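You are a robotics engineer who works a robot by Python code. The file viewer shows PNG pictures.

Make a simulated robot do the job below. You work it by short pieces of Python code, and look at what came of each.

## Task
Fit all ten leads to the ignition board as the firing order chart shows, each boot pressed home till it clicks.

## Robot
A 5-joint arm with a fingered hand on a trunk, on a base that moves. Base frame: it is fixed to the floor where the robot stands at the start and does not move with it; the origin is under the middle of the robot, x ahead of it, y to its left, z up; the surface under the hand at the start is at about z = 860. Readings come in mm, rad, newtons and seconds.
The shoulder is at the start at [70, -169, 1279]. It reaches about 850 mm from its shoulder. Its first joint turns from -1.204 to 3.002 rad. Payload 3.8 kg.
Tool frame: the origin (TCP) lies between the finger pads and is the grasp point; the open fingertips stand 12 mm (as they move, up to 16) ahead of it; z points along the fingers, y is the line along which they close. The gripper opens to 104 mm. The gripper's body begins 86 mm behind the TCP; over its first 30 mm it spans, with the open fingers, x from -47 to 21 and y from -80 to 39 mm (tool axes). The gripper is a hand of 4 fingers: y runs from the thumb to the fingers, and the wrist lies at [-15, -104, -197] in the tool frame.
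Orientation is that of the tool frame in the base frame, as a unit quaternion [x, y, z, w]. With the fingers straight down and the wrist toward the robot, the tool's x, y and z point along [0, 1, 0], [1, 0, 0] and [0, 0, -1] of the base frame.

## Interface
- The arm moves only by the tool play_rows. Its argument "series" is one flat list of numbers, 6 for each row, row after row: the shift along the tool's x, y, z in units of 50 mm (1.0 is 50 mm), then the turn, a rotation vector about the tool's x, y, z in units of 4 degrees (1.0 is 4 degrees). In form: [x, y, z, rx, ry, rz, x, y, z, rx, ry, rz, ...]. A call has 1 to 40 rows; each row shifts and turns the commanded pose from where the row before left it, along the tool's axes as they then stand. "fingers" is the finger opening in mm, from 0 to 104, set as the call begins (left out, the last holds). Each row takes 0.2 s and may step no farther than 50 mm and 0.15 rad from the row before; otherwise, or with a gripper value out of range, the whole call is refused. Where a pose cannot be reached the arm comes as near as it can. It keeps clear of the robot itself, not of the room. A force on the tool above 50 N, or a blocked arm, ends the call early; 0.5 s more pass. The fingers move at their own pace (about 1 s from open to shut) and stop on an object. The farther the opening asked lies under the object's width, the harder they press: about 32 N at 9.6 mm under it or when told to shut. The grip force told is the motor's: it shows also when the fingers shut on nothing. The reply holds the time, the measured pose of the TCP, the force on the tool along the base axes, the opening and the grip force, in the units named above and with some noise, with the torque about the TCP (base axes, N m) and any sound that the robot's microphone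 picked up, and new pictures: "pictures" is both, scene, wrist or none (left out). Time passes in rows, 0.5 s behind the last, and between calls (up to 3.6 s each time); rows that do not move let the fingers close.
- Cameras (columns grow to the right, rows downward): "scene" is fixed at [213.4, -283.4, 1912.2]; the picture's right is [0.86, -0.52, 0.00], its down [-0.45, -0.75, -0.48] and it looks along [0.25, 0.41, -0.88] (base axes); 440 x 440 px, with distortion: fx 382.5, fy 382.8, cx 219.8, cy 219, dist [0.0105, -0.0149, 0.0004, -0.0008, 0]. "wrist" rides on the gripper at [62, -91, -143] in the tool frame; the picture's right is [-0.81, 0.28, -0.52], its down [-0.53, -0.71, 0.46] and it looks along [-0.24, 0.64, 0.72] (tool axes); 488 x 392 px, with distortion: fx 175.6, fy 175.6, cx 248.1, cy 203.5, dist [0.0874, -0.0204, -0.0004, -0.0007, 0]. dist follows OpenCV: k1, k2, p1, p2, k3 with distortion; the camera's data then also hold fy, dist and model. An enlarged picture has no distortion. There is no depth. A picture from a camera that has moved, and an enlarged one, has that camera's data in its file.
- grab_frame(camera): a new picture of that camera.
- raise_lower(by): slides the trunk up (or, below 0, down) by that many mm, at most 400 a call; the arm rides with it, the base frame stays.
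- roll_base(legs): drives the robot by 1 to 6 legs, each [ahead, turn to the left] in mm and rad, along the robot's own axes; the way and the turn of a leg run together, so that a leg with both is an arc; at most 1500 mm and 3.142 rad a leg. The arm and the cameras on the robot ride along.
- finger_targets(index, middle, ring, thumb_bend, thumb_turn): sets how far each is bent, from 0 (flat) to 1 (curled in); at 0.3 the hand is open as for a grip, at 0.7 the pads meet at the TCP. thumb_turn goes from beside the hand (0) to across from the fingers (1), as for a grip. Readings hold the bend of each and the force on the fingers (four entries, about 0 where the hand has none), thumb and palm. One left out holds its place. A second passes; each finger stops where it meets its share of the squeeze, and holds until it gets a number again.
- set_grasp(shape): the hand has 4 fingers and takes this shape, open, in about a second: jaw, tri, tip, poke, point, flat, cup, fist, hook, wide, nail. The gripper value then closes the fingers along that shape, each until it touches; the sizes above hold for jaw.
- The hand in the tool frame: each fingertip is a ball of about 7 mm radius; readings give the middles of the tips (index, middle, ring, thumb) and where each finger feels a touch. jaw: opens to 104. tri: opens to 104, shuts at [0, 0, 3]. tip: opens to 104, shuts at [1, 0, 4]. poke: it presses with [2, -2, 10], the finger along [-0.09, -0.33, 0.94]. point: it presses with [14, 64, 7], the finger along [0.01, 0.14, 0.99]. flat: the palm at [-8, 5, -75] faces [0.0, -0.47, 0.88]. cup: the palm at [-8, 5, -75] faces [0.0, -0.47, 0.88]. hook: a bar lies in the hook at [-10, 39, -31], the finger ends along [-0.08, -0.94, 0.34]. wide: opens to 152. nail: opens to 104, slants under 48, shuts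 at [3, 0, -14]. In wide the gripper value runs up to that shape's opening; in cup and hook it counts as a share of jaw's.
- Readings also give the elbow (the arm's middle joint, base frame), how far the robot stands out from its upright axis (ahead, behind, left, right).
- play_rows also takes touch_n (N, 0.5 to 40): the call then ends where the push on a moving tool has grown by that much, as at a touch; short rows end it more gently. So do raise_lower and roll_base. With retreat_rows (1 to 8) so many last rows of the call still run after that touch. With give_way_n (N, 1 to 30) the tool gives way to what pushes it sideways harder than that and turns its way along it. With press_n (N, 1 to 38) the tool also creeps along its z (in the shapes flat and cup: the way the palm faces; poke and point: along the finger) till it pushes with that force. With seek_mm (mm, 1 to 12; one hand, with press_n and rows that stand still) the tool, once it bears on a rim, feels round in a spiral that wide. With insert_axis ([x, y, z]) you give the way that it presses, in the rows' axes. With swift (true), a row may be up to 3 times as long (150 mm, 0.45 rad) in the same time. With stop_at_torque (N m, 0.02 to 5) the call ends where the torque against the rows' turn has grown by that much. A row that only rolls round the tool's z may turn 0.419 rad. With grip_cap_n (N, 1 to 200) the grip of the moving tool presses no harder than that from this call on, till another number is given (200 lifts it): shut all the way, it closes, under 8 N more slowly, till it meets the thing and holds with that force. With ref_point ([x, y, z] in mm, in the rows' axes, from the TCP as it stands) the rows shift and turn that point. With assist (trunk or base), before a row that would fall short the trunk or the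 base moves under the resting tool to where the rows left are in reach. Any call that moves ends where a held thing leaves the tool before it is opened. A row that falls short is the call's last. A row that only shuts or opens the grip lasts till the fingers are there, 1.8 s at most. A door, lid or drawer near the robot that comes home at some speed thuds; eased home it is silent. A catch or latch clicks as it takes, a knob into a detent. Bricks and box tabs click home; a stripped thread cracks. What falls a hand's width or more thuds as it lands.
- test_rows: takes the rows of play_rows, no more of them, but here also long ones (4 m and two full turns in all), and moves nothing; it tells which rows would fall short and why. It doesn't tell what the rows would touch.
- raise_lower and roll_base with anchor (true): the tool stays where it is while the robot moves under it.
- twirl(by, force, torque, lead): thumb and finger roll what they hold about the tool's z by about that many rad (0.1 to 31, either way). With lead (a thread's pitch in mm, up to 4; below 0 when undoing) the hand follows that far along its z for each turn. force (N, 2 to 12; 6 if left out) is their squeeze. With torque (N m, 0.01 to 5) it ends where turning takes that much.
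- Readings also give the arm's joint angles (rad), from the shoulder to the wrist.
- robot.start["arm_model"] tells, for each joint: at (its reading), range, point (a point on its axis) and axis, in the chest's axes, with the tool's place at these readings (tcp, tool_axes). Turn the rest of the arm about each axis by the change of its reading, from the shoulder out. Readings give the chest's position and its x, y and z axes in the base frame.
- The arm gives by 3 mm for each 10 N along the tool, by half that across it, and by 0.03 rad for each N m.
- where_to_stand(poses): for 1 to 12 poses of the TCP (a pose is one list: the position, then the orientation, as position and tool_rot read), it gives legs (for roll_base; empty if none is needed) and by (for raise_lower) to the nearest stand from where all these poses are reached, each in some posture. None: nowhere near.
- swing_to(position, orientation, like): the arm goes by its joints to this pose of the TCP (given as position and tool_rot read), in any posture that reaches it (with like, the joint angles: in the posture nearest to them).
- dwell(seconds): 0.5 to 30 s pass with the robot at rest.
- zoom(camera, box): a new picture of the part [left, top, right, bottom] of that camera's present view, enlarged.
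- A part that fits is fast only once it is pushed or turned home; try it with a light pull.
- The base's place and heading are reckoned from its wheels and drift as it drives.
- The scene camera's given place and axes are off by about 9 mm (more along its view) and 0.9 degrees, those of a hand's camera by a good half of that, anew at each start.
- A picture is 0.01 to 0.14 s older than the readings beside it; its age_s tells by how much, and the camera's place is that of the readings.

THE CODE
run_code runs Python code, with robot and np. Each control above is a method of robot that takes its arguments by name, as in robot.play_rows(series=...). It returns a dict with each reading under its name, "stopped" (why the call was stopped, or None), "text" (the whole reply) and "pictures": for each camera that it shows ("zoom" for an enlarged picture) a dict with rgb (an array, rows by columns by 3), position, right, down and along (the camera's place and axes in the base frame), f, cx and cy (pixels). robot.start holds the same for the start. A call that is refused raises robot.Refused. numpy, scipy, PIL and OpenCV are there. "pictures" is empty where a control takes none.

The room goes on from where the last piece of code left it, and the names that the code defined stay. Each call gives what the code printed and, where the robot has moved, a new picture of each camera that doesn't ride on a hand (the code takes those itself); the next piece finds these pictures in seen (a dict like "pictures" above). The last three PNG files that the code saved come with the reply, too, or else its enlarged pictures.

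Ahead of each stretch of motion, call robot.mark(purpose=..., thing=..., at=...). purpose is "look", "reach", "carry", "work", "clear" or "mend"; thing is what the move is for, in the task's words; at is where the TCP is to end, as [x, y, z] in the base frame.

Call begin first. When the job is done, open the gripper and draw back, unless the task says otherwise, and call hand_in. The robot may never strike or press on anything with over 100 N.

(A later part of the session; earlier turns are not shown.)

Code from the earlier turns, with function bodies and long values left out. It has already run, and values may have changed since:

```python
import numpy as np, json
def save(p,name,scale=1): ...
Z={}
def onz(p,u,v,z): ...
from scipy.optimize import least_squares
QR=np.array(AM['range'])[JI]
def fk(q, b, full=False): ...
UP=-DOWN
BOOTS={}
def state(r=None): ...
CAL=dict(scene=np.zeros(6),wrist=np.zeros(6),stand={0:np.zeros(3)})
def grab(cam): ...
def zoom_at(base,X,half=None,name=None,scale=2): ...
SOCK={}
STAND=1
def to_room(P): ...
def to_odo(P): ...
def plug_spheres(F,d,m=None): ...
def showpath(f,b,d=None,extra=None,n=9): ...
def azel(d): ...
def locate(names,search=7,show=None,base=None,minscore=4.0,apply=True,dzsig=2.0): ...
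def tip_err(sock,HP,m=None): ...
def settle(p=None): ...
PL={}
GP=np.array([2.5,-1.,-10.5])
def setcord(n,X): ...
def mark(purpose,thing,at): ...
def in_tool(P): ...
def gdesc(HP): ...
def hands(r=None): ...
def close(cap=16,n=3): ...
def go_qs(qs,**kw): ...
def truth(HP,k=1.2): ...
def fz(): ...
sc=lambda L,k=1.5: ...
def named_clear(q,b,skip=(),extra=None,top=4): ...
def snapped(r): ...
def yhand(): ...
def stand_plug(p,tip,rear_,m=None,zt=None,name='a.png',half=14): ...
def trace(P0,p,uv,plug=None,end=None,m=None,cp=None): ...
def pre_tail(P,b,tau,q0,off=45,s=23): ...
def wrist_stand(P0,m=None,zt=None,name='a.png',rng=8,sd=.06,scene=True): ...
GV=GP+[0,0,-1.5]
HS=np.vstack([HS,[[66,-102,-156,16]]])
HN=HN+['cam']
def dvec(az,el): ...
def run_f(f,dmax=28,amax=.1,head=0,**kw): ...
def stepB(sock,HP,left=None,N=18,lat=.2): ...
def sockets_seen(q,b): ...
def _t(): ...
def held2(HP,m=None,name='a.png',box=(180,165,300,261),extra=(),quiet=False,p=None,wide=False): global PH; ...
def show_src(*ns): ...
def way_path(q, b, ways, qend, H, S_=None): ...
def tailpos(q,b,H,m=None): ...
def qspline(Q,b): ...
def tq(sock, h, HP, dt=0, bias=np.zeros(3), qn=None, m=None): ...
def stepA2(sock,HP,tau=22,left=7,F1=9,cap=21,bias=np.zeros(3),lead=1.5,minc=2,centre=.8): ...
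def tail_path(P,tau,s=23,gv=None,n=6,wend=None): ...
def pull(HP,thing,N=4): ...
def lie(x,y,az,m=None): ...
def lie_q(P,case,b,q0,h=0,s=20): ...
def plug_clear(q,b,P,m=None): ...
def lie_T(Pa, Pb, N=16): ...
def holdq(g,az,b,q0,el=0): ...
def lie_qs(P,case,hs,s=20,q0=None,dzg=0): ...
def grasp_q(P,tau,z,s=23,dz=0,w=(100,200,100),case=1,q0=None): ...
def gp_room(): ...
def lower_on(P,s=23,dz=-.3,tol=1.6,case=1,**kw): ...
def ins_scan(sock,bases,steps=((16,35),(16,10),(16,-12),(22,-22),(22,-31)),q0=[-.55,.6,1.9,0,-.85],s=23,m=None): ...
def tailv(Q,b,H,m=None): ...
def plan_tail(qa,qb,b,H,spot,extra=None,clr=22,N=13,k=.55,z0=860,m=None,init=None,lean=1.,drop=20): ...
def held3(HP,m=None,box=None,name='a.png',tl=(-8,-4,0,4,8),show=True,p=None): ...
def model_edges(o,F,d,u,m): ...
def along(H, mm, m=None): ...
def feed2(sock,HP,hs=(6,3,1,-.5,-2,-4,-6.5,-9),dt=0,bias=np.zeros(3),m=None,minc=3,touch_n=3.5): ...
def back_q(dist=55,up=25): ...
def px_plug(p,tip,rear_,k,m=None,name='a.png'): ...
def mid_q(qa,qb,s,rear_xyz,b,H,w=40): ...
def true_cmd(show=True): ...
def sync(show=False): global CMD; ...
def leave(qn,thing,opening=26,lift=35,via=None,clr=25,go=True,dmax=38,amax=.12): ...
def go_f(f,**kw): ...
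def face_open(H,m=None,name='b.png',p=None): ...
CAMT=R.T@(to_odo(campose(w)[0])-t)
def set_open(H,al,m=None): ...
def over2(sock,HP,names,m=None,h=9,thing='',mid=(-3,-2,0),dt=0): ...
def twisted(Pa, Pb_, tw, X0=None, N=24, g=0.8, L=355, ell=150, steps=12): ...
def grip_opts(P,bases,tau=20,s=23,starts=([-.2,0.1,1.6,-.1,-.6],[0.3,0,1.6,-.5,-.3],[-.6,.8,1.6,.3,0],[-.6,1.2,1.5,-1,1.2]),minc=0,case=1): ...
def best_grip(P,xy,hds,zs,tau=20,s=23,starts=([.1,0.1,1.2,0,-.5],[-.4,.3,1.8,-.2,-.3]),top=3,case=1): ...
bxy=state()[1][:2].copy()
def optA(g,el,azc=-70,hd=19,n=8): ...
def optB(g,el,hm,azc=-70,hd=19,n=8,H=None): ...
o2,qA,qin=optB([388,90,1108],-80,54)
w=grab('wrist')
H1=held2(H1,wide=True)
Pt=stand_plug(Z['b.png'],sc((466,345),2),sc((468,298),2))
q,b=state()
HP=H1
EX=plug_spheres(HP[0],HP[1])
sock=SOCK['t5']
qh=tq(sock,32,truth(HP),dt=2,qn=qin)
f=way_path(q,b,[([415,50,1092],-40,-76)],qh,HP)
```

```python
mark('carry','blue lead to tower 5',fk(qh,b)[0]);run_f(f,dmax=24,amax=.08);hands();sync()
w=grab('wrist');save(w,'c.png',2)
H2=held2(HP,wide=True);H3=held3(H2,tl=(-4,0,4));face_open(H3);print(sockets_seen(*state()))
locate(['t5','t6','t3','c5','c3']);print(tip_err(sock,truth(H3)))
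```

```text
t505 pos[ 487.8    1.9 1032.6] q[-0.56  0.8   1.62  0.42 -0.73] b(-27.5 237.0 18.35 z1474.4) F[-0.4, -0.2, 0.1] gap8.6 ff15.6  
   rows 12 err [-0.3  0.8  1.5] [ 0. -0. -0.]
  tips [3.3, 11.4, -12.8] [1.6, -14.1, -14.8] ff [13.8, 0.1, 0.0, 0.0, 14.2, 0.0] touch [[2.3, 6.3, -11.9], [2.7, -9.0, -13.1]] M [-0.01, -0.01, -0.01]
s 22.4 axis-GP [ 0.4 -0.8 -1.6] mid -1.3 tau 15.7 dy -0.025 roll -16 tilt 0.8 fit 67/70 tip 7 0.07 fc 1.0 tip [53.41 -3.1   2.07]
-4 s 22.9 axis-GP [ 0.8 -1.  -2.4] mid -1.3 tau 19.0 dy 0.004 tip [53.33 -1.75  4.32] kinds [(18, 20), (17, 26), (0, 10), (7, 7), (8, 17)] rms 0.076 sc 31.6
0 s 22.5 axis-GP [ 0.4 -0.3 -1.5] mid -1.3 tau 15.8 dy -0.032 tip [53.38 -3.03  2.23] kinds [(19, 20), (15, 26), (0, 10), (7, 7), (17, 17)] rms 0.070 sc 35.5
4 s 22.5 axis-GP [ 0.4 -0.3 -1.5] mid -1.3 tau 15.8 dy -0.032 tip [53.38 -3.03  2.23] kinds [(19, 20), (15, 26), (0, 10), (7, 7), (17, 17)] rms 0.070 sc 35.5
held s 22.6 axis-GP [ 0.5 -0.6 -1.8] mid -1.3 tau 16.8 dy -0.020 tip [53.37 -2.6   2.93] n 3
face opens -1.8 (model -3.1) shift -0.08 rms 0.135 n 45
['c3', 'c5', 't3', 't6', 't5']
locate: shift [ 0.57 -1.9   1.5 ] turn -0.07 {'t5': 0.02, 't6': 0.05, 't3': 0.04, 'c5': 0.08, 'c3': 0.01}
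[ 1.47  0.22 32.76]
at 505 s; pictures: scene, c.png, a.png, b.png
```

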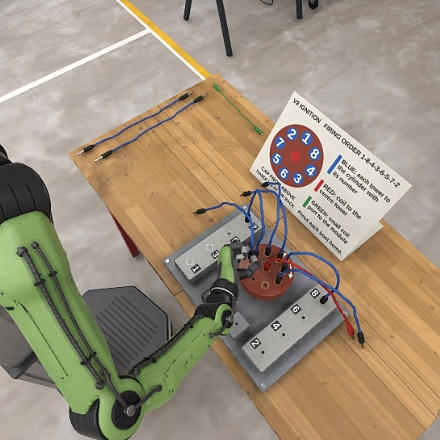

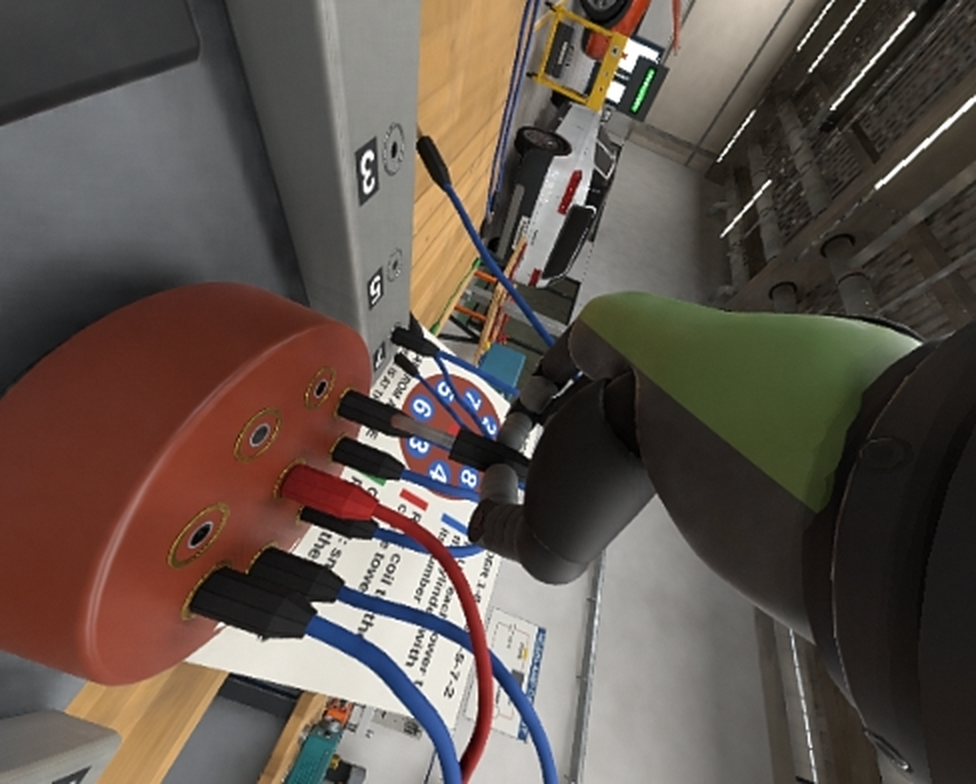

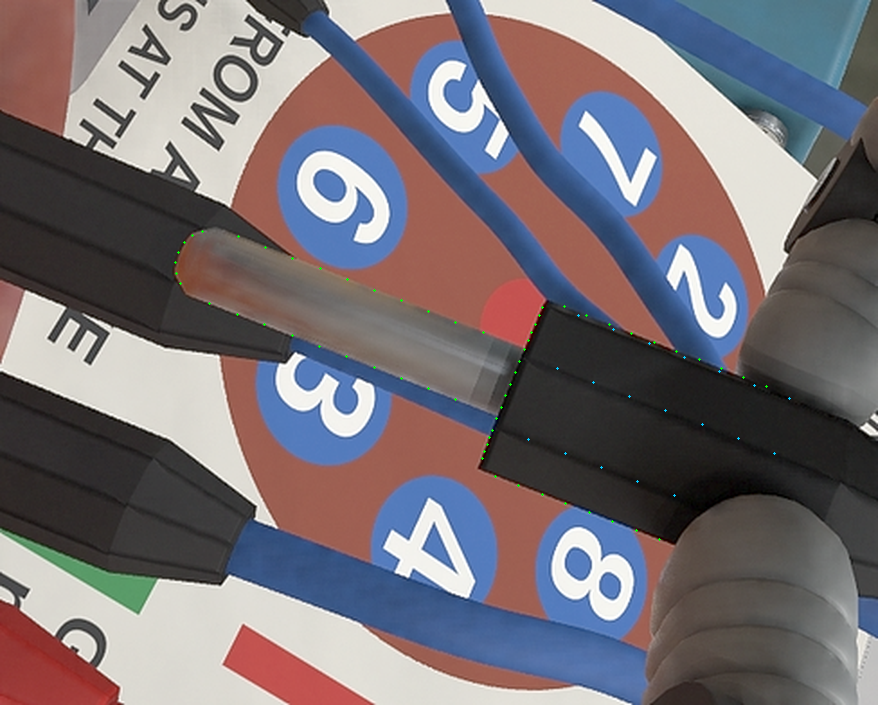

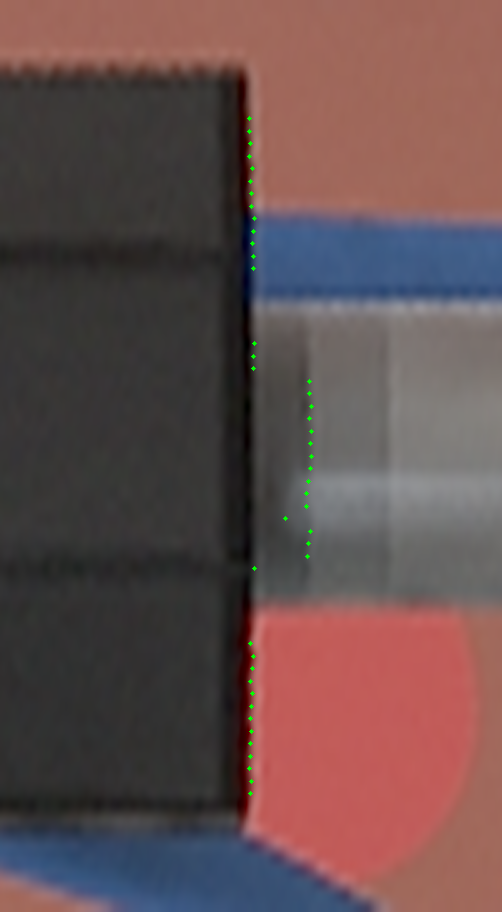

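```python
HP=set_open(H3,-1.8);H4=over2(sock,HP,['t5','t6','t3'],thing='blue lead to tower 5')
```

```text
s 22.4 axis-GP [ 0.5 -0.5 -1.8] mid -1.3 tau 15.9 dy -0.031 tip [53.39 -3.18  1.99]
[[(24, 'tip', 'cordL7'), (35, 'tip', 'cordred')], [(22, 'tip', 'cordL7'), (25, 'tip', 'boott7')]]
t506 pos[ 487.7    1.2 1007.3] q[-0.52  0.71  1.57  0.4  -0.76] b(-27.4 237.2 18.35 z1471.7) F[-0.3, -0.4, 0.2] gap8.5 ff15.4  
   rows 4 err [0.5 2.1 0.2] [-0.2  0.3 -0.1]
  tips [3.3, 11.4, -12.8] [1.6, -14.1, -14.8] ff [14.1, 0.1, 0.1, 0.0, 14.0, 0.0] touch [[2.8, 5.1, -12.0], [3.2, -9.1, -15.0]] M [-0.04, -0.02, 0.01]
held s 22.8 axis-GP [ 0.2 -0.5 -1. ] mid -1.3 tau 15.2 dy -0.061 tip [53.6  -4.69  2.39] n 3
face opens 0.6 (model -0.5) shift -0.41 rms 0.123 n 42
locate: shift [-0.03  0.76 -0.98] turn 0.06 {'t5': 0.01, 't6': 0.05, 't3': 0.04}
tip-socket [ 0.37 -0.86  8.08] with the former fit [0.15 0.66 8.44]
at 508 s; pictures: scene, a.png, b.png
```

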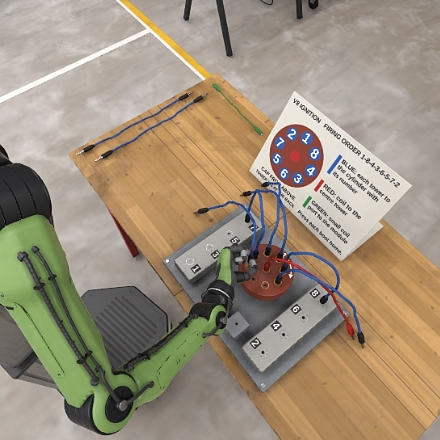

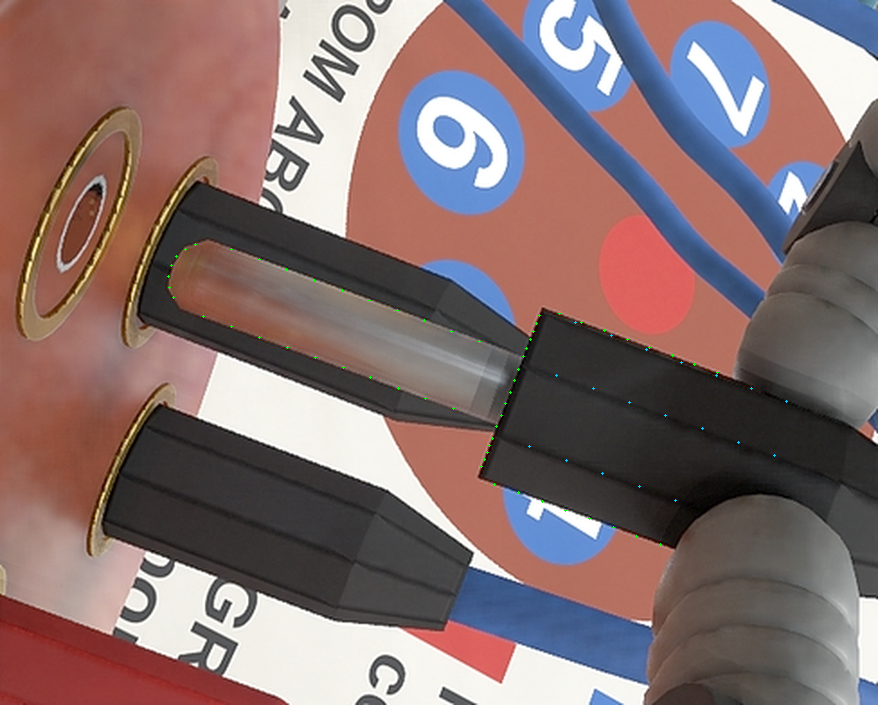

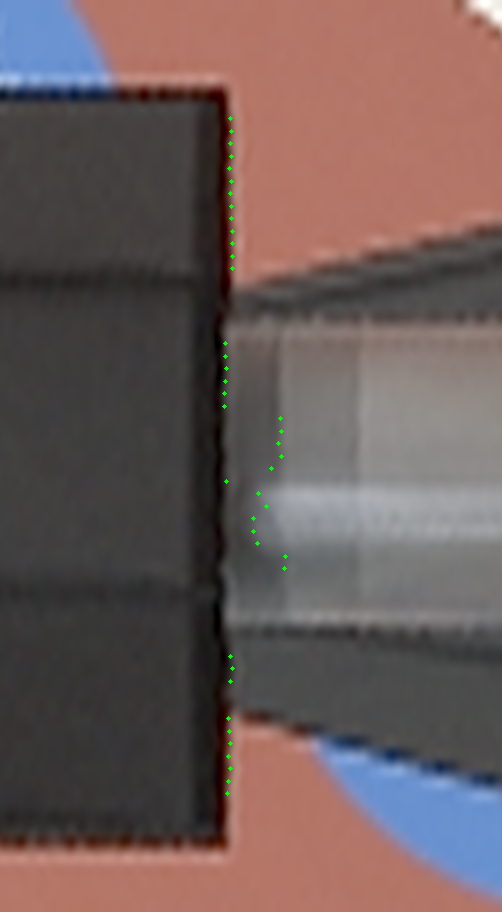

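```python
HP=H4;sync();mark('work','press the blue boot into tower 5',to_odo(sock)+[12,0,20]);r=feed2(sock,HP)
```

```text
clear (22, 'cam', 'coil')
t510 pos[485.5  -1.2 991.1] q[-0.48  0.63  1.48  0.47 -0.8 ] b(-26.3 236.9 18.35 z1475.8) F[0.8, 0.7, -0.1] gap8.3 ff16.2  
   rows 8 err [ 0.1 -0.3  1.1] [-0.1  0.   0. ]
  tips [3.3, 11.4, -12.8] [2.9, -12.8, -14.7] ff [15.1, 0.1, 0.0, 0.1, 14.7, 0.0] touch [[2.3, 6.2, -11.2], [3.1, -9.1, -12.7]] M [-0.01, -0.03, -0.03]
tip-socket [-0.84 -0.66 -7.49]
at 510 s; pictures: scene, a.png
```

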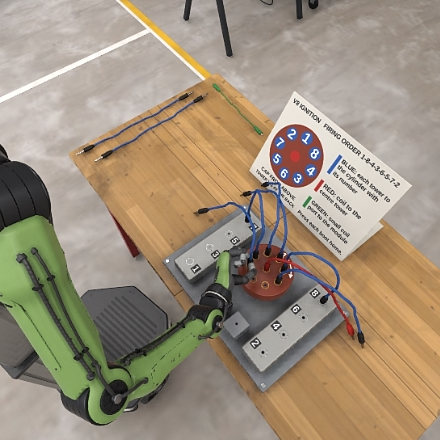

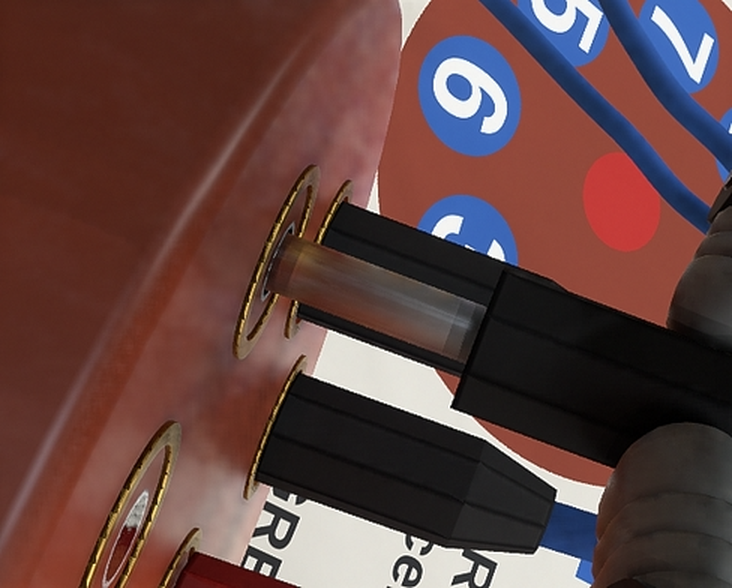

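```python
sync();r=stepA2(sock,HP,tau=22,bias=-1.5*yhand(),left=8);print(r['text'][-200:] if 'heard' in r['text'] else '')
zoom_at(grab('wrist'),sock+[0,0,10],41,'a.png',1.5);
```

```text
gh [-1.15 -0.72 45.28] clear [(25, 'cam', 'coil'), (24, 'thenar', 'cap'), (23, 'thenar', 'cap'), (22, 'thenar', 'cap'), (19, 'thenar', 'cap'), (17, 'thenar', 'cap')]
t512 pos[486.3  -1.9 975.2] q[-0.47  0.62  1.52  0.3  -0.72] b(-29.4 237.5 18.35 z1475.9) F[0.2, 1.3, 12.5] gap8.7 ff20.8  ['mean force: [0.91, 2.01, 12.03]']
   rows 8 err [0.5 3.7 4.5] [-0.3 -0.3  0. ]
  tips [4.2, 9.7, -14.1] [0.6, -12.0, -14.6] ff [19.9, 0.0, 0.1, 0.0, 17.4, 0.1] touch [[3.3, 7.1, -12.6], [2.0, -8.5, -13.9]] M [0.03, 0.11, -0.04]
  grip pt [ 0.55 -0.78 30.74] s 22.8
  moment at pin [-0.07  0.02] shift [0.3 0.8]
at 512 s; pictures: scene, a.png
```

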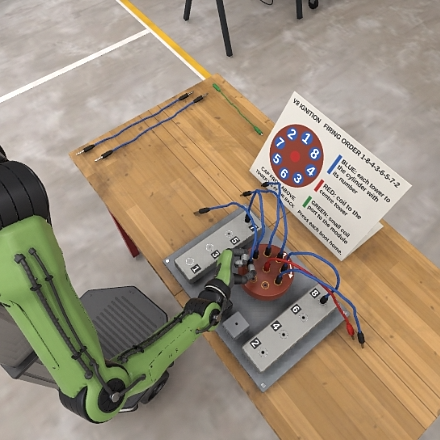

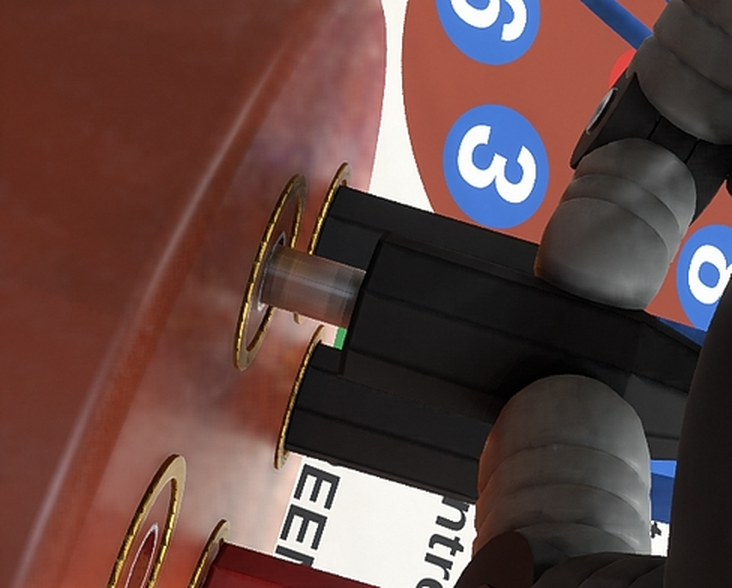

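```python
sync();r=stepB(sock,HP,left=9,N=18);print(snapped(r))
zoom_at(grab('wrist'),sock+[0,0,10],41,'a.png',1.5);
```

```text
moment at pin [-0.07  0.02] shift [0.3 0.8]
clear (15, 'thenar', 'cap')
t514 pos[486.1  -2.7 965.7] q[-0.45  0.58  1.49  0.31 -0.74] b(-29.7 237.5 18.34 z1475.8) F[-0.5, 0.7, 13.2] gap8.7 ff21.1  ['mean force: [0.27, 0.9, 14.28]', 'heard: snap']
   rows 8 err [0.4 3.5 6.8] [-0.4 -0.2  0. ]
  tips [3.0, 10.3, -13.4] [0.6, -12.0, -14.6] ff [20.9, 0.0, 0.0, 0.1, 19.6, 0.0] touch [[1.8, 6.4, -11.4], [2.1, -9.6, -11.6]] M [0.01, 0.17, -0.03]
  grip pt [ 0.17 -1.35 20.72] s 22.8
  moment at pin [-0.05  0.03] shift [0.4 0.6]
True
at 514 s; pictures: scene, a.png
```

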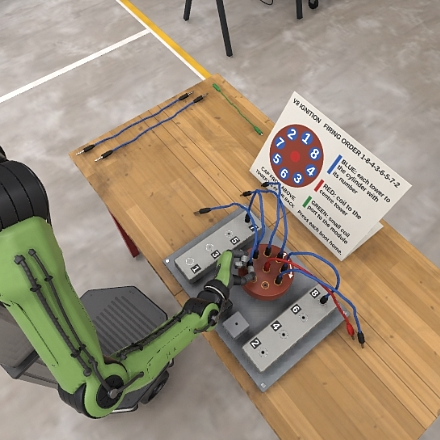

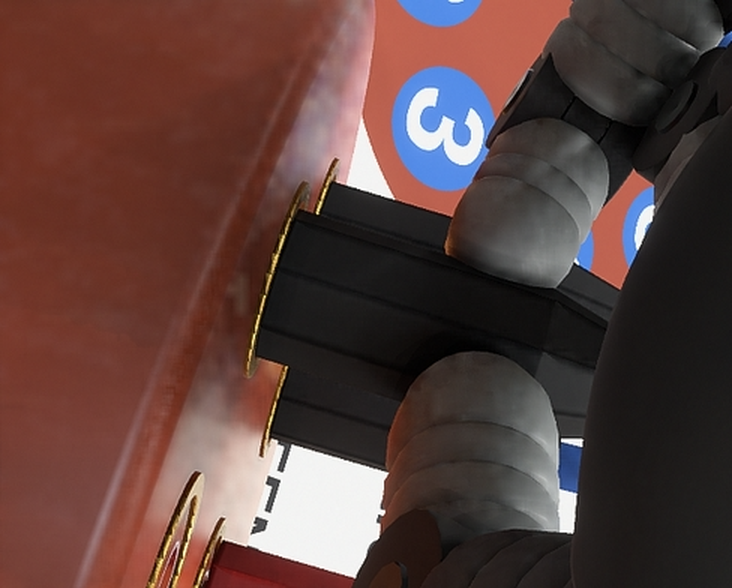

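```python
sync();r=pull(HP,'the boot in tower 5');zoom_at(grab('wrist'),sock+[0,0,10],41,'a.png',1.5)
p=grab('scene');zoom_at(p,np.array([455,170,950.]),45,'b.png',2);
```

```text
t515 pos[487.   -2.  965.6] q[-0.46  0.59  1.5   0.29 -0.74] b(-27.5 237.1 18.34 z1474.6) F[-0.1, 0.7, 0.8] gap8.3 ff21.2  ['mean force: [-0.08, 1.35, 0.93]']
   rows 6 err [ 0.6  1.4 -0.5] [-0.   0.1 -0.1]
t516 pos[486.   -1.  967.5] q[-0.46  0.59  1.51  0.3  -0.74] b(-26.4 236.7 18.34 z1474.8) F[-2.1, 0.2, -7.3] gap8.2 ff21.4  ['mean force: [-1.33, 0.67, -5.87]']
   rows 4 err [-0.6  0.8 -1.3] [-0.1 -0.2 -0.1]
moved [0.59 0.64 0.91]
at 516 s; pictures: scene, a.png, b.png
```

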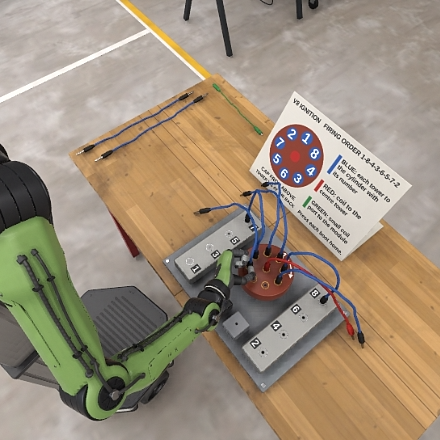

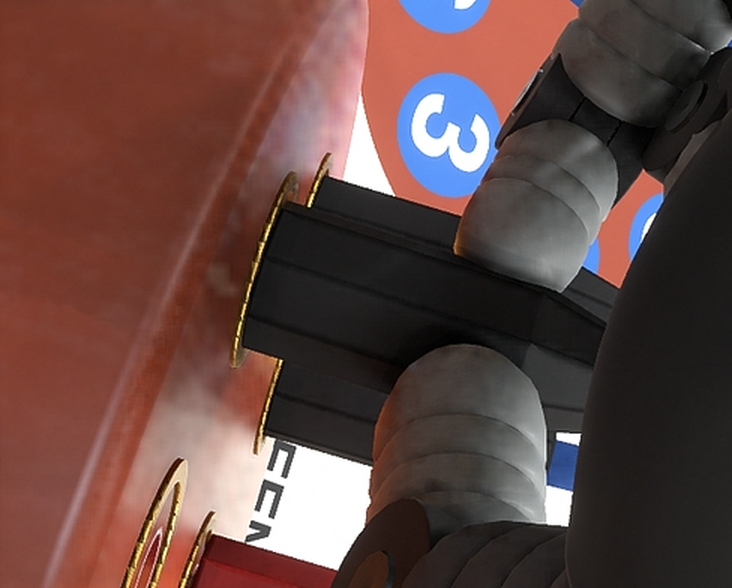

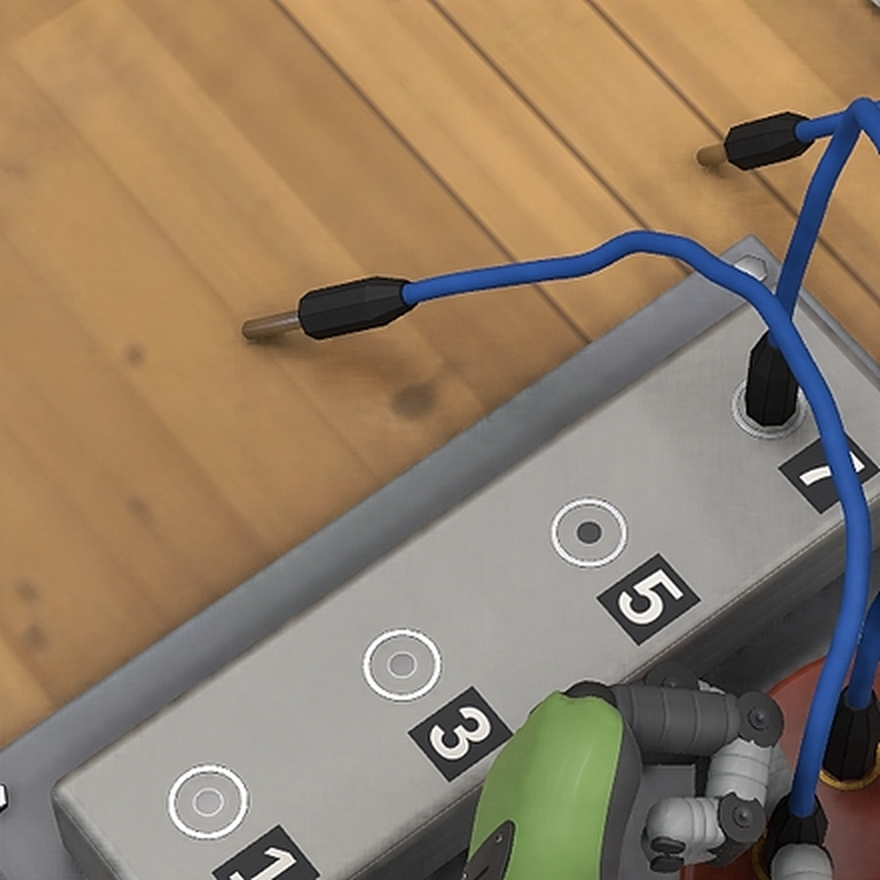

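```python
BOOTS['t5']=SOCK['t5'];pz_=Z['b.png']
Pt=stand_plug(pz_,sc((248,331),2),sc((410,292),2));PL['L4t']=Pt
uv=sc([(802,815),(820,730),(850,630),(858,560),(848,490),(822,400),(775,310),(700,258),(640,242),(590,262),(500,277),(410,292)],2)
X,T=trace(SOCK['t5']+[0,0,40],pz_,uv,plug=Pt);print(X[::2].round());setcord('L5c',X)
bxy=state()[1][:2].copy()
o=best_grip(Pt,bxy,(18.3,21,24,27),(1330,1380,1410,1440,1474),tau=17,top=12,starts=([-.45,-.1,1.7,0,-.83],[.1,0.1,1.2,0,-.5]))
```

```text
face [461.07 262.92 878.95] az 138.7 el -36.5 fit 93/106 0.09
top 1053 rms 1.5
[[ 473.    9.  987.]
 [ 487.   22. 1027.]
 [ 509.   52. 1050.]
 [ 524.   94. 1050.]
 [ 530.  133. 1031.]
 [ 528.  166. 1002.]
 [ 520.  193.  967.]
 [ 506.  217.  933.]
 [ 485.  242.  903.]
 [ 461.  263.  879.]]
     hd 18.3 z 1330 [ 0.03 -0.04  1.96 -1.32 -0.63] z [-52. -70.] sv77 (26, 'tip', 'table')
     hd 18.3 z 1380 [ 0.   -0.03  1.81 -1.15 -0.62] z [-53. -70.] sv78 (26, 'tip', 'table')
     hd 18.3 z 1410 [-0.01 -0.03  1.72 -1.04 -0.62] z [-53. -70.] sv79 (26, 'tip', 'table')
     hd 18.3 z 1440 [-0.   -0.03  1.61 -0.94 -0.62] z [-53. -70.] sv80 (26, 'tip', 'table')
     hd 18.3 z 1474 [ 0.01 -0.03  1.47 -0.82 -0.62] z [-54. -70.] sv81 (26, 'tip', 'table')
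     hd 21 z 1440 [-0.02  0.02  1.63 -0.95 -0.55] z [-55. -70.] sv79 (26, 'tip', 'table')
     hd 21 z 1474 [-0.01  0.02  1.5  -0.83 -0.55] z [-55. -70.] sv80 (26, 'tip', 'table')
     hd 21 z 1330 [ 0.02  0.02  1.98 -1.34 -0.55] z [-56. -70.] sv75 (25, 'tip', 'table')
     hd 21 z 1380 [-0.01  0.02  1.83 -1.17 -0.55] z [-55. -70.] sv76 (25, 'tip', 'table')
     hd 21 z 1410 [-0.02  0.02  1.74 -1.06 -0.55] z [-55. -70.] sv78 (25, 'tip', 'table')
     hd 24 z 1380 [-0.03  0.08  1.86 -1.19 -0.47] z [-59. -70.] sv74 (25, 'tip', 'table')
     hd 24 z 1410 [-0.04  0.07  1.76 -1.08 -0.47] z [-58. -70.] sv75 (25, 'tip', 'table')
at 516 s; pictures: a.png
```

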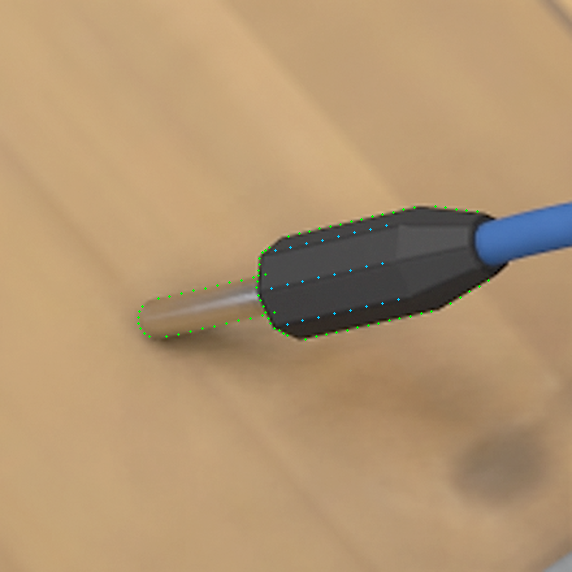

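```python
o=ins_scan(SOCK['c5'],[(*bxy,h,z) for h in(18.3,24,28,31,34) for z in(1400,1440,1474)],steps=((18,35),(18,10),(21,-9),(25,-22),(25,-31)))
o=best_grip(Pt,bxy,(28,31,34),(1440,1474),tau=19,top=12,starts=([0,0,1.6,-.9,-.5],))
show_src('body')
```

```text
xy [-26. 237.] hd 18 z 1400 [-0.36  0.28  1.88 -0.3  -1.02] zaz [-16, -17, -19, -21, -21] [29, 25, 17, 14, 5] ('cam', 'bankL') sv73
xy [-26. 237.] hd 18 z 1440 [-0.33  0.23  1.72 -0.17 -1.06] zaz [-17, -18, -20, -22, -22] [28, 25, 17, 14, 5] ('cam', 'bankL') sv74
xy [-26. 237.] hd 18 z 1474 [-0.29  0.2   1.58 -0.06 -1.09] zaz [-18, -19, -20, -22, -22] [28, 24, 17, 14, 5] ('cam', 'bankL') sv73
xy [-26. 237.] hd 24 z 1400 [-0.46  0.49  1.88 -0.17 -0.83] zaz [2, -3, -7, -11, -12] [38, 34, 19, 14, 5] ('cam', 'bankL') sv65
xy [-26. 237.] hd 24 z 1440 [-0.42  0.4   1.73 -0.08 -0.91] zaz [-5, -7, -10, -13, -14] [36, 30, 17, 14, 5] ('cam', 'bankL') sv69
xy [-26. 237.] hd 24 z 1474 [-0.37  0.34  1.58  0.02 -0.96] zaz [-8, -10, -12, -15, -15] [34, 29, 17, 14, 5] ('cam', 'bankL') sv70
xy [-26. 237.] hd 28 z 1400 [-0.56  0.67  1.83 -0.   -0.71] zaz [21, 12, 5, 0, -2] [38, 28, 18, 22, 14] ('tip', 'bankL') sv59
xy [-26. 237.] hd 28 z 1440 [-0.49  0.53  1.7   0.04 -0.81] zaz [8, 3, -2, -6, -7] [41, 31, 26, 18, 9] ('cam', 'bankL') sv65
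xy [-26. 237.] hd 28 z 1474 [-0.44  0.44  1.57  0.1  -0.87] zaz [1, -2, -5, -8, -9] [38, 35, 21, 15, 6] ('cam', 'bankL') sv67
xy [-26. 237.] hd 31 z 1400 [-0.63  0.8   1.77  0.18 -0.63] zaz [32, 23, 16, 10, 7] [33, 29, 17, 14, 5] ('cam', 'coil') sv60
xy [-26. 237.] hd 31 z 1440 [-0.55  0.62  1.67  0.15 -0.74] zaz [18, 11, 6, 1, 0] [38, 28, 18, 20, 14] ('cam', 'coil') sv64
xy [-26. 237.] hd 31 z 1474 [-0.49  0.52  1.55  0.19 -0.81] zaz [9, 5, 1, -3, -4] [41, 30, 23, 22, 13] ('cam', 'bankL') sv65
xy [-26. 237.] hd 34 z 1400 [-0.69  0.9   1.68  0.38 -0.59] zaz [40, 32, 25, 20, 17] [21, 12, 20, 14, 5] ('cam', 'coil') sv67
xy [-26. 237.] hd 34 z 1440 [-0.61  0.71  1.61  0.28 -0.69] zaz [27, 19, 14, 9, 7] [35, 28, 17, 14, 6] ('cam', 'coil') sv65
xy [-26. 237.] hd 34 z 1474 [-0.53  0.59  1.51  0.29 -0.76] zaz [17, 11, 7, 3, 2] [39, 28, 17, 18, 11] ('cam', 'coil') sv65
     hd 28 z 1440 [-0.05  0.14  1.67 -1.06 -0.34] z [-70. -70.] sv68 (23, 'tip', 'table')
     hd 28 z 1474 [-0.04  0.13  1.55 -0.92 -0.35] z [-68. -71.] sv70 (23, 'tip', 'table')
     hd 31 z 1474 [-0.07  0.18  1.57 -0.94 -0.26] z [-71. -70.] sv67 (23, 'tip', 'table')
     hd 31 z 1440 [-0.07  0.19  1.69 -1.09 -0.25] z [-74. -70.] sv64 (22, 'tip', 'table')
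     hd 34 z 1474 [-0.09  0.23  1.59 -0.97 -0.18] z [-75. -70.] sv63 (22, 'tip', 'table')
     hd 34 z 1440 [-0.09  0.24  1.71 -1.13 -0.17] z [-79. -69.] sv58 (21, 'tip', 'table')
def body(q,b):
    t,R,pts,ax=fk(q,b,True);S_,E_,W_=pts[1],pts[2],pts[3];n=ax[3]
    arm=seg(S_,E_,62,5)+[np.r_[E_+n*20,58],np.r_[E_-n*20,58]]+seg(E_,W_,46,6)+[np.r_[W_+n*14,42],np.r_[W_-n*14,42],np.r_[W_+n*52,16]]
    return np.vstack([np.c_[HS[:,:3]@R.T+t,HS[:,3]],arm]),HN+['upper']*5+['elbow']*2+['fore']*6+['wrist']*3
at 516 s; pictures: none, as the robot has not moved
```

```python
print([(n,h.round()) for n,h in zip(HN,HS) if n=='cam'],CAMT,GP,GV)
sync();q,b=state();qg,qp=pre_tail(Pt,b,20,[0,-.03,1.47,-.82,-.62],off=40)
f=leave(qp,'the boot in tower 5',go=False,via=[to_odo(np.array([430,120,1010.]))],clr=28)
print([named_clear(f(s),b,(),None,1)[0] for s in np.linspace(0,1,16)]);print(np.array([f(s) for s in np.linspace(0,1,11)]).round(2))
```

```text
[('cam', array([  62.,  -91., -143.,   19.])), ('cam', array([  35.,  -85., -145.,   12.])), ('cam', array([  66., -102., -156.,   16.]))] [  54.14  -88.98 -138.73] [  2.5  -1.  -10.5] [  2.5  -1.  -12. ]
grasp [ 0.03 -0.02  1.46 -0.87 -0.55] 0.0 [(6, 'curl', 'cordL5c'), (25, 'tip', 'table'), (30, 'tip', 'plate')] pre [ 0.   -0.05  1.62 -0.98 -0.58] 0.0 [(34, 'tip', 'cordL5c'), (64, 'tip', 'table')]
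(((5.6, 'finger', 'cordL5c'), np.float64(0.63)), np.float64(0.15))
0.00 [473.   0. 970.]  [-0.46  0.59  1.51  0.3  -0.74] (1.7, 'curl', 'boott5')
0.20 [465.  51. 975.]  [-0.46  0.48  1.62  0.18 -0.77] (14.6, 'tip', 'boott5')
0.40 [504. 101. 953.]  [-0.27  0.3   1.6  -0.14 -0.67] (20.1, 'tip', 'bankL')
0.60 [507.  93. 943.]  [-0.22  0.3   1.64 -0.41 -0.66] (13.4, 'tip', 'bankL')
0.80 [491. 209. 969.]  [-0.15  0.05  1.76 -0.66 -0.57] (29.1, 'tip', 'cordL5c')
1.00 [478. 253. 935.]  [ 0.   -0.05  1.62 -0.98 -0.58] (34.3, 'tip', 'cordL5c')
[(2, 'curl', 'boott5'), (6, 'tip', 'boott5'), (10, 'tip', 'boott5'), (15, 'tip', 'boott5'), (19, 'tip', 'cap'), (16, 'tip', 'cap'), (20, 'tip', 'bankL'), (16, 'tip', 'bankL'), (13, 'tip', 'bankL'), (13, 'tip', 'bankL'), (8, 'finger', 'cordL5c'), (23, 'tip', 'cordL5c'), (29, 'tip', 'cordL5c'), (27, 'tip', 'cordL5c'), (27, 'tip', 'cordL5c'), (34, 'tip', 'cordL5c')]
[[-0.46  0.6   1.51  0.3  -0.74]
 [-0.51  0.59  1.58  0.27 -0.79]
 [-0.46  0.48  1.62  0.18 -0.77]
 [-0.32  0.37  1.61  0.02 -0.71]
 [-0.27  0.3   1.6  -0.14 -0.67]
 [-0.24  0.3   1.61 -0.29 -0.66]
 [-0.22  0.3   1.64 -0.41 -0.66]
 [-0.22  0.15  1.76 -0.52 -0.63]
 [-0.15  0.05  1.76 -0.66 -0.57]
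 [-0.06  0.    1.67 -0.82 -0.56]
 [ 0.   -0.05  1.62 -0.98 -0.58]]
at 516 s; pictures: scene
```

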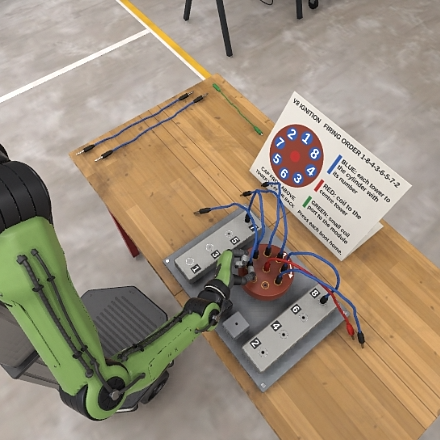

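```python
show_src('back_q')
qg,qp=pre_tail(Pt,b,18,[0,-.03,1.47,-.82,-.62],off=38)
t,R=fk(q,b)
def posq(g,ql,b,w=40): return least_squares(lambda x:np.r_[to_room(fk(x,b)[0]+fk(x,b)[1]@GP)-np.array(g,float),(x-ql)*w],np.clip(ql,QR[:,0]+.081,QR[:,1]-.081),bounds=(QR[:,0]+.08,QR[:,1]-.08)).x
q1=back_q(35,10);q2=posq([425,95,1000],q1+(qp-q1)*.35,b);q3=posq([455,210,975],q1+(qp-q1)*.78,b)
f=qspline([q,q1,q2,q3,qp],b);showpath(f,b,None,None,12);print(np.round([to_room(fk(f(s),b)[0]) for s in(.3,.5,.7)]))
```

```text
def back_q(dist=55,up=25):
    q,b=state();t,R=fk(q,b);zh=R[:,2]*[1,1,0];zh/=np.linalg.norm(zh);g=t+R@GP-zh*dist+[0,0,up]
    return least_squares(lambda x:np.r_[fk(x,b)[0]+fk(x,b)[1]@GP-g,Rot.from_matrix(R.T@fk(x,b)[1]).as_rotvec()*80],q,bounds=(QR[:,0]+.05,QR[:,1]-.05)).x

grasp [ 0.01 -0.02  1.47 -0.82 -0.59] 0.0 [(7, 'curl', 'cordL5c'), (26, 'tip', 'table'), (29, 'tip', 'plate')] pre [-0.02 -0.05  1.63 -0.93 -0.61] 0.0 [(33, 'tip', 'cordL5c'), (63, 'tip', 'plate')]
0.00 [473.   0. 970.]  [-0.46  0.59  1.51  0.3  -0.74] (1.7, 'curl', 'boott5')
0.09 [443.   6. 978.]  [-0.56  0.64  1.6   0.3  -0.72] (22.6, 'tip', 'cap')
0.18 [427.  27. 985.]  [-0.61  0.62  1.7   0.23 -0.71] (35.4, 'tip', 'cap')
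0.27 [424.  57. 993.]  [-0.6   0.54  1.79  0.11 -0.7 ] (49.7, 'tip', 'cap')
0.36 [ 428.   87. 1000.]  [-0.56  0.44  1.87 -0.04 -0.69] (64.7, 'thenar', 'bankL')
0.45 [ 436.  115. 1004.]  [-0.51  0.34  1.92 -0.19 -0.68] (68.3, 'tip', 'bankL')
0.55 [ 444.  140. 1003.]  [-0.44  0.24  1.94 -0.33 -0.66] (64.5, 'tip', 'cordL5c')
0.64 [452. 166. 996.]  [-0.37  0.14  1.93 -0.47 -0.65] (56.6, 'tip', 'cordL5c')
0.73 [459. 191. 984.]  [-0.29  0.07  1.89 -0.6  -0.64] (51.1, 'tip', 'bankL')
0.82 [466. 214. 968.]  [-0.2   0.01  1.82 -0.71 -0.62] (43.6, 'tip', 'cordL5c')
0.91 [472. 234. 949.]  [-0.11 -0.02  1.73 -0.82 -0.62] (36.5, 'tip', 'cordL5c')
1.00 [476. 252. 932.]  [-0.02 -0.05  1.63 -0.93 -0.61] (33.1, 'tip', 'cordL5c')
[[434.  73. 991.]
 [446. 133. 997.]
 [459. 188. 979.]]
at 516 s; pictures: none, as the robot has not moved
```

```python
mark('reach','free end of the blue lead for cylinder 5',fk(qg,b)[0]);go_f(f,head=1,fingers=26,dmax=32,amax=.11)
Pw=wrist_stand(Pt);print(gdesc(in_tool(Pw)));w=grab('wrist');save(w,'b.png',2);print(sockets_seen(*state()))
```

```text
t520 pos[481.8 247.8 919.2] q[-0.02 -0.05  1.62 -0.92 -0.61] b(-27.1 237.6 18.35 z1474.3) F[-0.2, 0.0, -0.6] gap26.6 ff0.1  
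   rows 14 err [-0.1  0.5 -0.6] [-0.  -0.1 -0.1]
face [463.54 261.69 878.69] az 138.5 el -37.0 fit 84/97 tip 5 0.07 moved [ 2.47 -1.22 -0.26]
s 35.3 axis-GP [-11.9   0.5  36. ] mid -0.3 tau 18.3 dy 0.001
[]
at 520 s; pictures: scene, a.png, b.png
```

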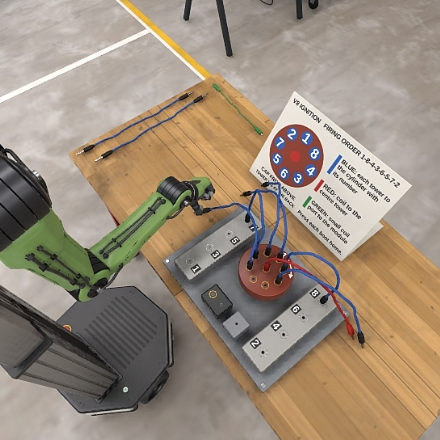

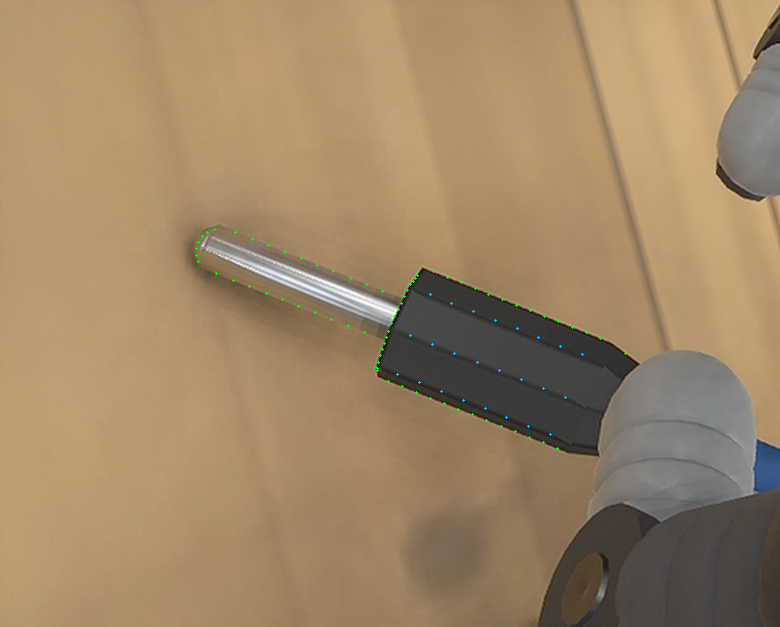

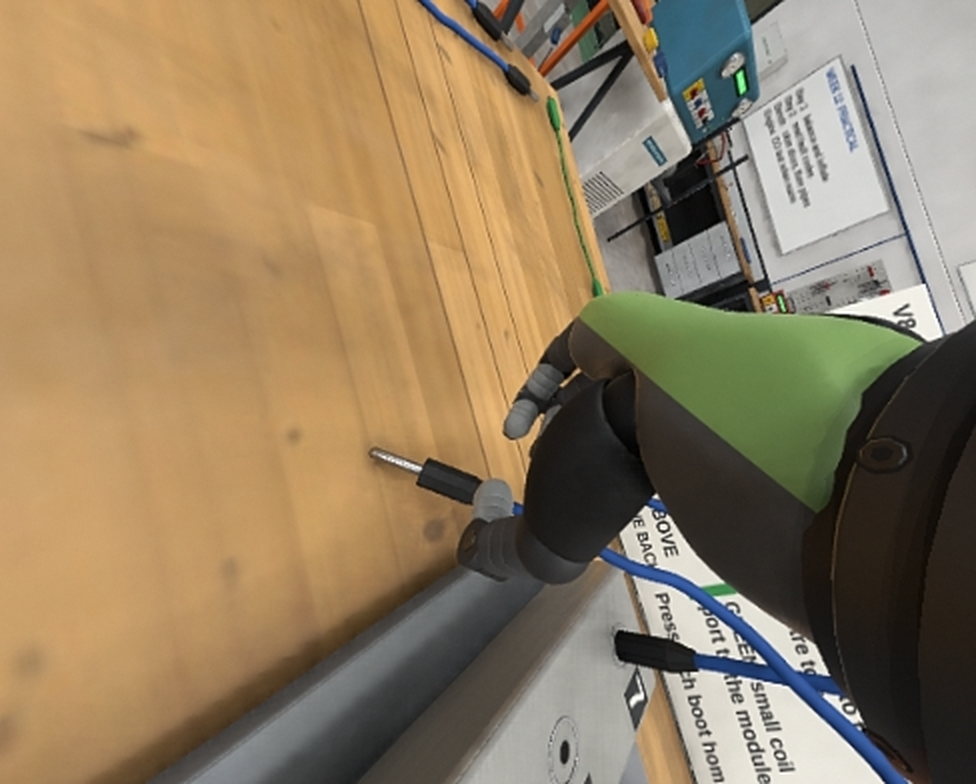

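```python
sync();qs=tail_path(Pw,18,23.5);r=go_qs(qs,touch_n=6);hands();settle()
P2=wrist_stand(Pw,rng=3);print(gdesc(in_tool(P2)))
```

```text
[-0.01 -0.04  1.58 -0.89 -0.61] [-0.4  0.3 30.9] tau 18 dy 0.00 [(23, 'tip', 'cordL5c'), (52, 'tip', 'table')]
[ 0.   -0.03  1.54 -0.86 -0.6 ] [-0.1  0.1 20.6] tau 18 dy 0.00 [(15, 'tip', 'cordL5c'), (42, 'tip', 'table')]
[ 0.01 -0.03  1.5  -0.84 -0.6 ] [-0.  -0.  11.5] tau 18 dy 0.00 [(10, 'tip', 'cordL5c'), (33, 'tip', 'table')]
[ 0.02 -0.02  1.47 -0.82 -0.59] [-0.  -0.   4.9] tau 18 dy 0.00 [(7, 'tip', 'cordL5c'), (27, 'tip', 'table')]
[ 0.02 -0.02  1.45 -0.81 -0.59] [-0.  -0.   1.2] tau 18 dy 0.00 [(5, 'curl', 'cordL5c'), (23, 'tip', 'table')]
[ 0.02 -0.02  1.45 -0.8  -0.59] [-0.  0.  0.] tau 18 dy 0.00 [(4, 'curl', 'cordL5c'), (22, 'tip', 'table')]
res 0.0 [-50. -71.] [-54. -71.]
t523 pos[492.2 235.2 882.1] q[ 0.02 -0.02  1.45 -0.8  -0.59] b(-27.0 237.6 18.35 z1474.3) F[0.2, 0.6, -0.4] gap26.6 ff0.0  
   rows 6 err [ 1.  -1.8  1.1] [-0.  0.  0.]
  tips [1.8, 20.7, -13.7] [2.9, -21.3, -14.8] ff [0.1, 0.1, 0.0, 0.1, 0.0, 0.1] touch None M [-0.01, 0.0, -0.03]
face [463.68 262.55 878.73] az 138.6 el -37.2 fit 78/89 tip 4 0.07 moved [0.14 0.86 0.04]
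s 22.8 axis-GP [ 0.6 -0.  -1.8] mid -0.3 tau 18.2 dy -0.004
at 523 s; pictures: scene, a.png
```

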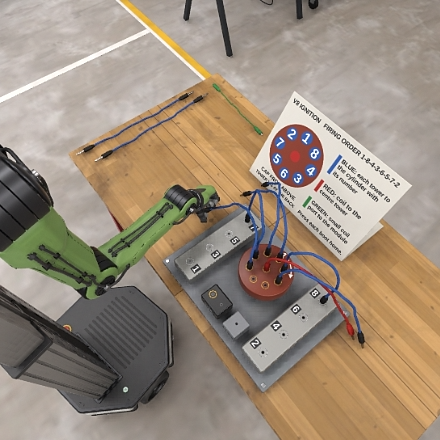

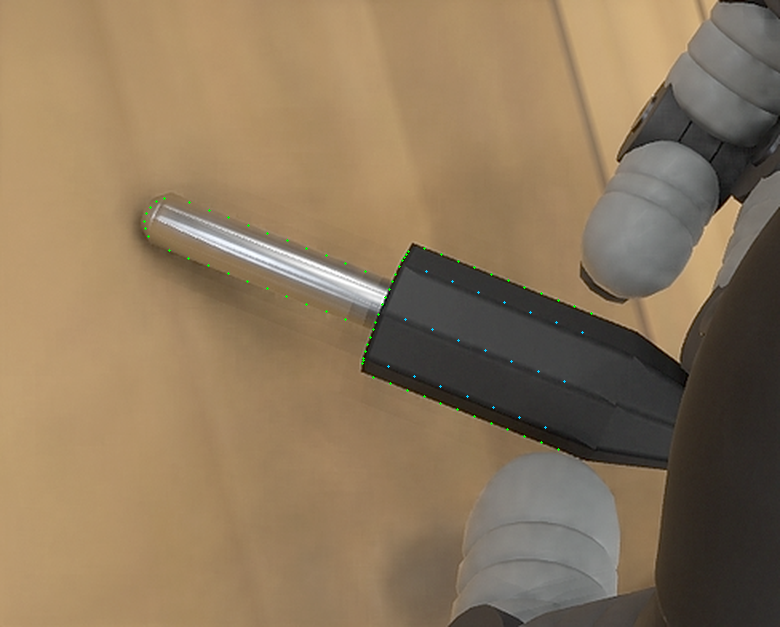

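```python
sync();close(16,5);HP=held2(in_tool(P2));print(fz());setcord('L5c',None);sock=SOCK['c5']
sync();q,b=state();EX=plug_spheres(HP[0],HP[1]);qh=tq(sock,32,truth(HP),dt=2,qn=[-.35,.25,1.7,-.1,-1.])
g0=gp_room();print(g0,to_room(fk(qh,b)[0]+fk(qh,b)[1]@GP),qh)
q1=posq(g0+[0,-6,40],q+(qh-q)*.15,b);q2=posq([480,185,1000],q+(qh-q)*.62,b)
f=qspline([q,q1,q2,qh],b);showpath(f,b,HP[1],EX,10)
```

```text
t525 pos[492.2 235.1 882.3] q[ 0.02 -0.02  1.45 -0.8  -0.59] b(-27.1 237.6 18.35 z1474.3) F[0.4, 0.5, -0.2] gap8.7 ff16.2  ['mean force: [0.03, 0.01, 0.07]']
  tips [3.0, 10.3, -13.3] [3.0, -14.3, -15.8] ff [15.7, 0.0, 0.0, 0.1, 15.6, 0.0] touch [[3.5, 6.7, -13.7], [1.9, -8.4, -15.3]] M [0.01, 0.01, 0.05]
s 22.9 axis-GP [ 1.1  0.4 -3.6] mid -2.0 tau 16.6 dy -0.019 roll 20 tilt 54.4 fit 78/80 tip 7 0.09 fc 1.0 tip [54.26 -1.63  1.  ]
[0.03 0.01 0.07]
[478.13 249.6  891.25] [ 489.03  132.99 1005.43] [-0.35  0.27  1.76 -0.08 -1.09]
0.00 [487. 242. 894.] [-0.61  0.54 -0.58] [ 0.02 -0.02  1.45 -0.8  -0.59] (1.0, 'plug', 'table')
0.11 [487. 240. 914.] [-0.56  0.53 -0.63] [-0.03 -0.02  1.55 -0.76 -0.62] (18.6, 'plug', 'table')
0.22 [487. 235. 935.] [-0.51  0.52 -0.68] [-0.09 -0.02  1.64 -0.7  -0.66] (36.6, 'plug', 'table')
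0.33 [486. 226. 954.] [-0.45  0.49 -0.74] [-0.14 -0.    1.71 -0.63 -0.7 ] (44.7, 'tip', 'bankL')
0.44 [486. 214. 972.] [-0.38  0.45 -0.8 ] [-0.19  0.02  1.77 -0.54 -0.75] (47.1, 'tip', 'bankL')
0.56 [486. 199. 987.] [-0.31  0.4  -0.86] [-0.24  0.06  1.81 -0.44 -0.81] (53.8, 'tip', 'bankL')
0.67 [485. 183. 998.] [-0.24  0.33 -0.91] [-0.28  0.1   1.82 -0.35 -0.87] (51.0, 'plug', 'bankL')
0.78 [ 487.  165. 1004.] [-0.17  0.23 -0.96] [-0.31  0.15  1.82 -0.25 -0.94] (37.1, 'plug', 'bankL')
0.89 [ 489.  145. 1006.] [-0.1   0.13 -0.99] [-0.33  0.21  1.79 -0.16 -1.02] (30.7, 'plug', 'bankL')
1.00 [ 492.  124. 1007.] [-0.03  0.01 -1.  ] [-0.35  0.27  1.76 -0.08 -1.09] (30.8, 'plug', 'bankL')
at 525 s; pictures: scene, a.png
```

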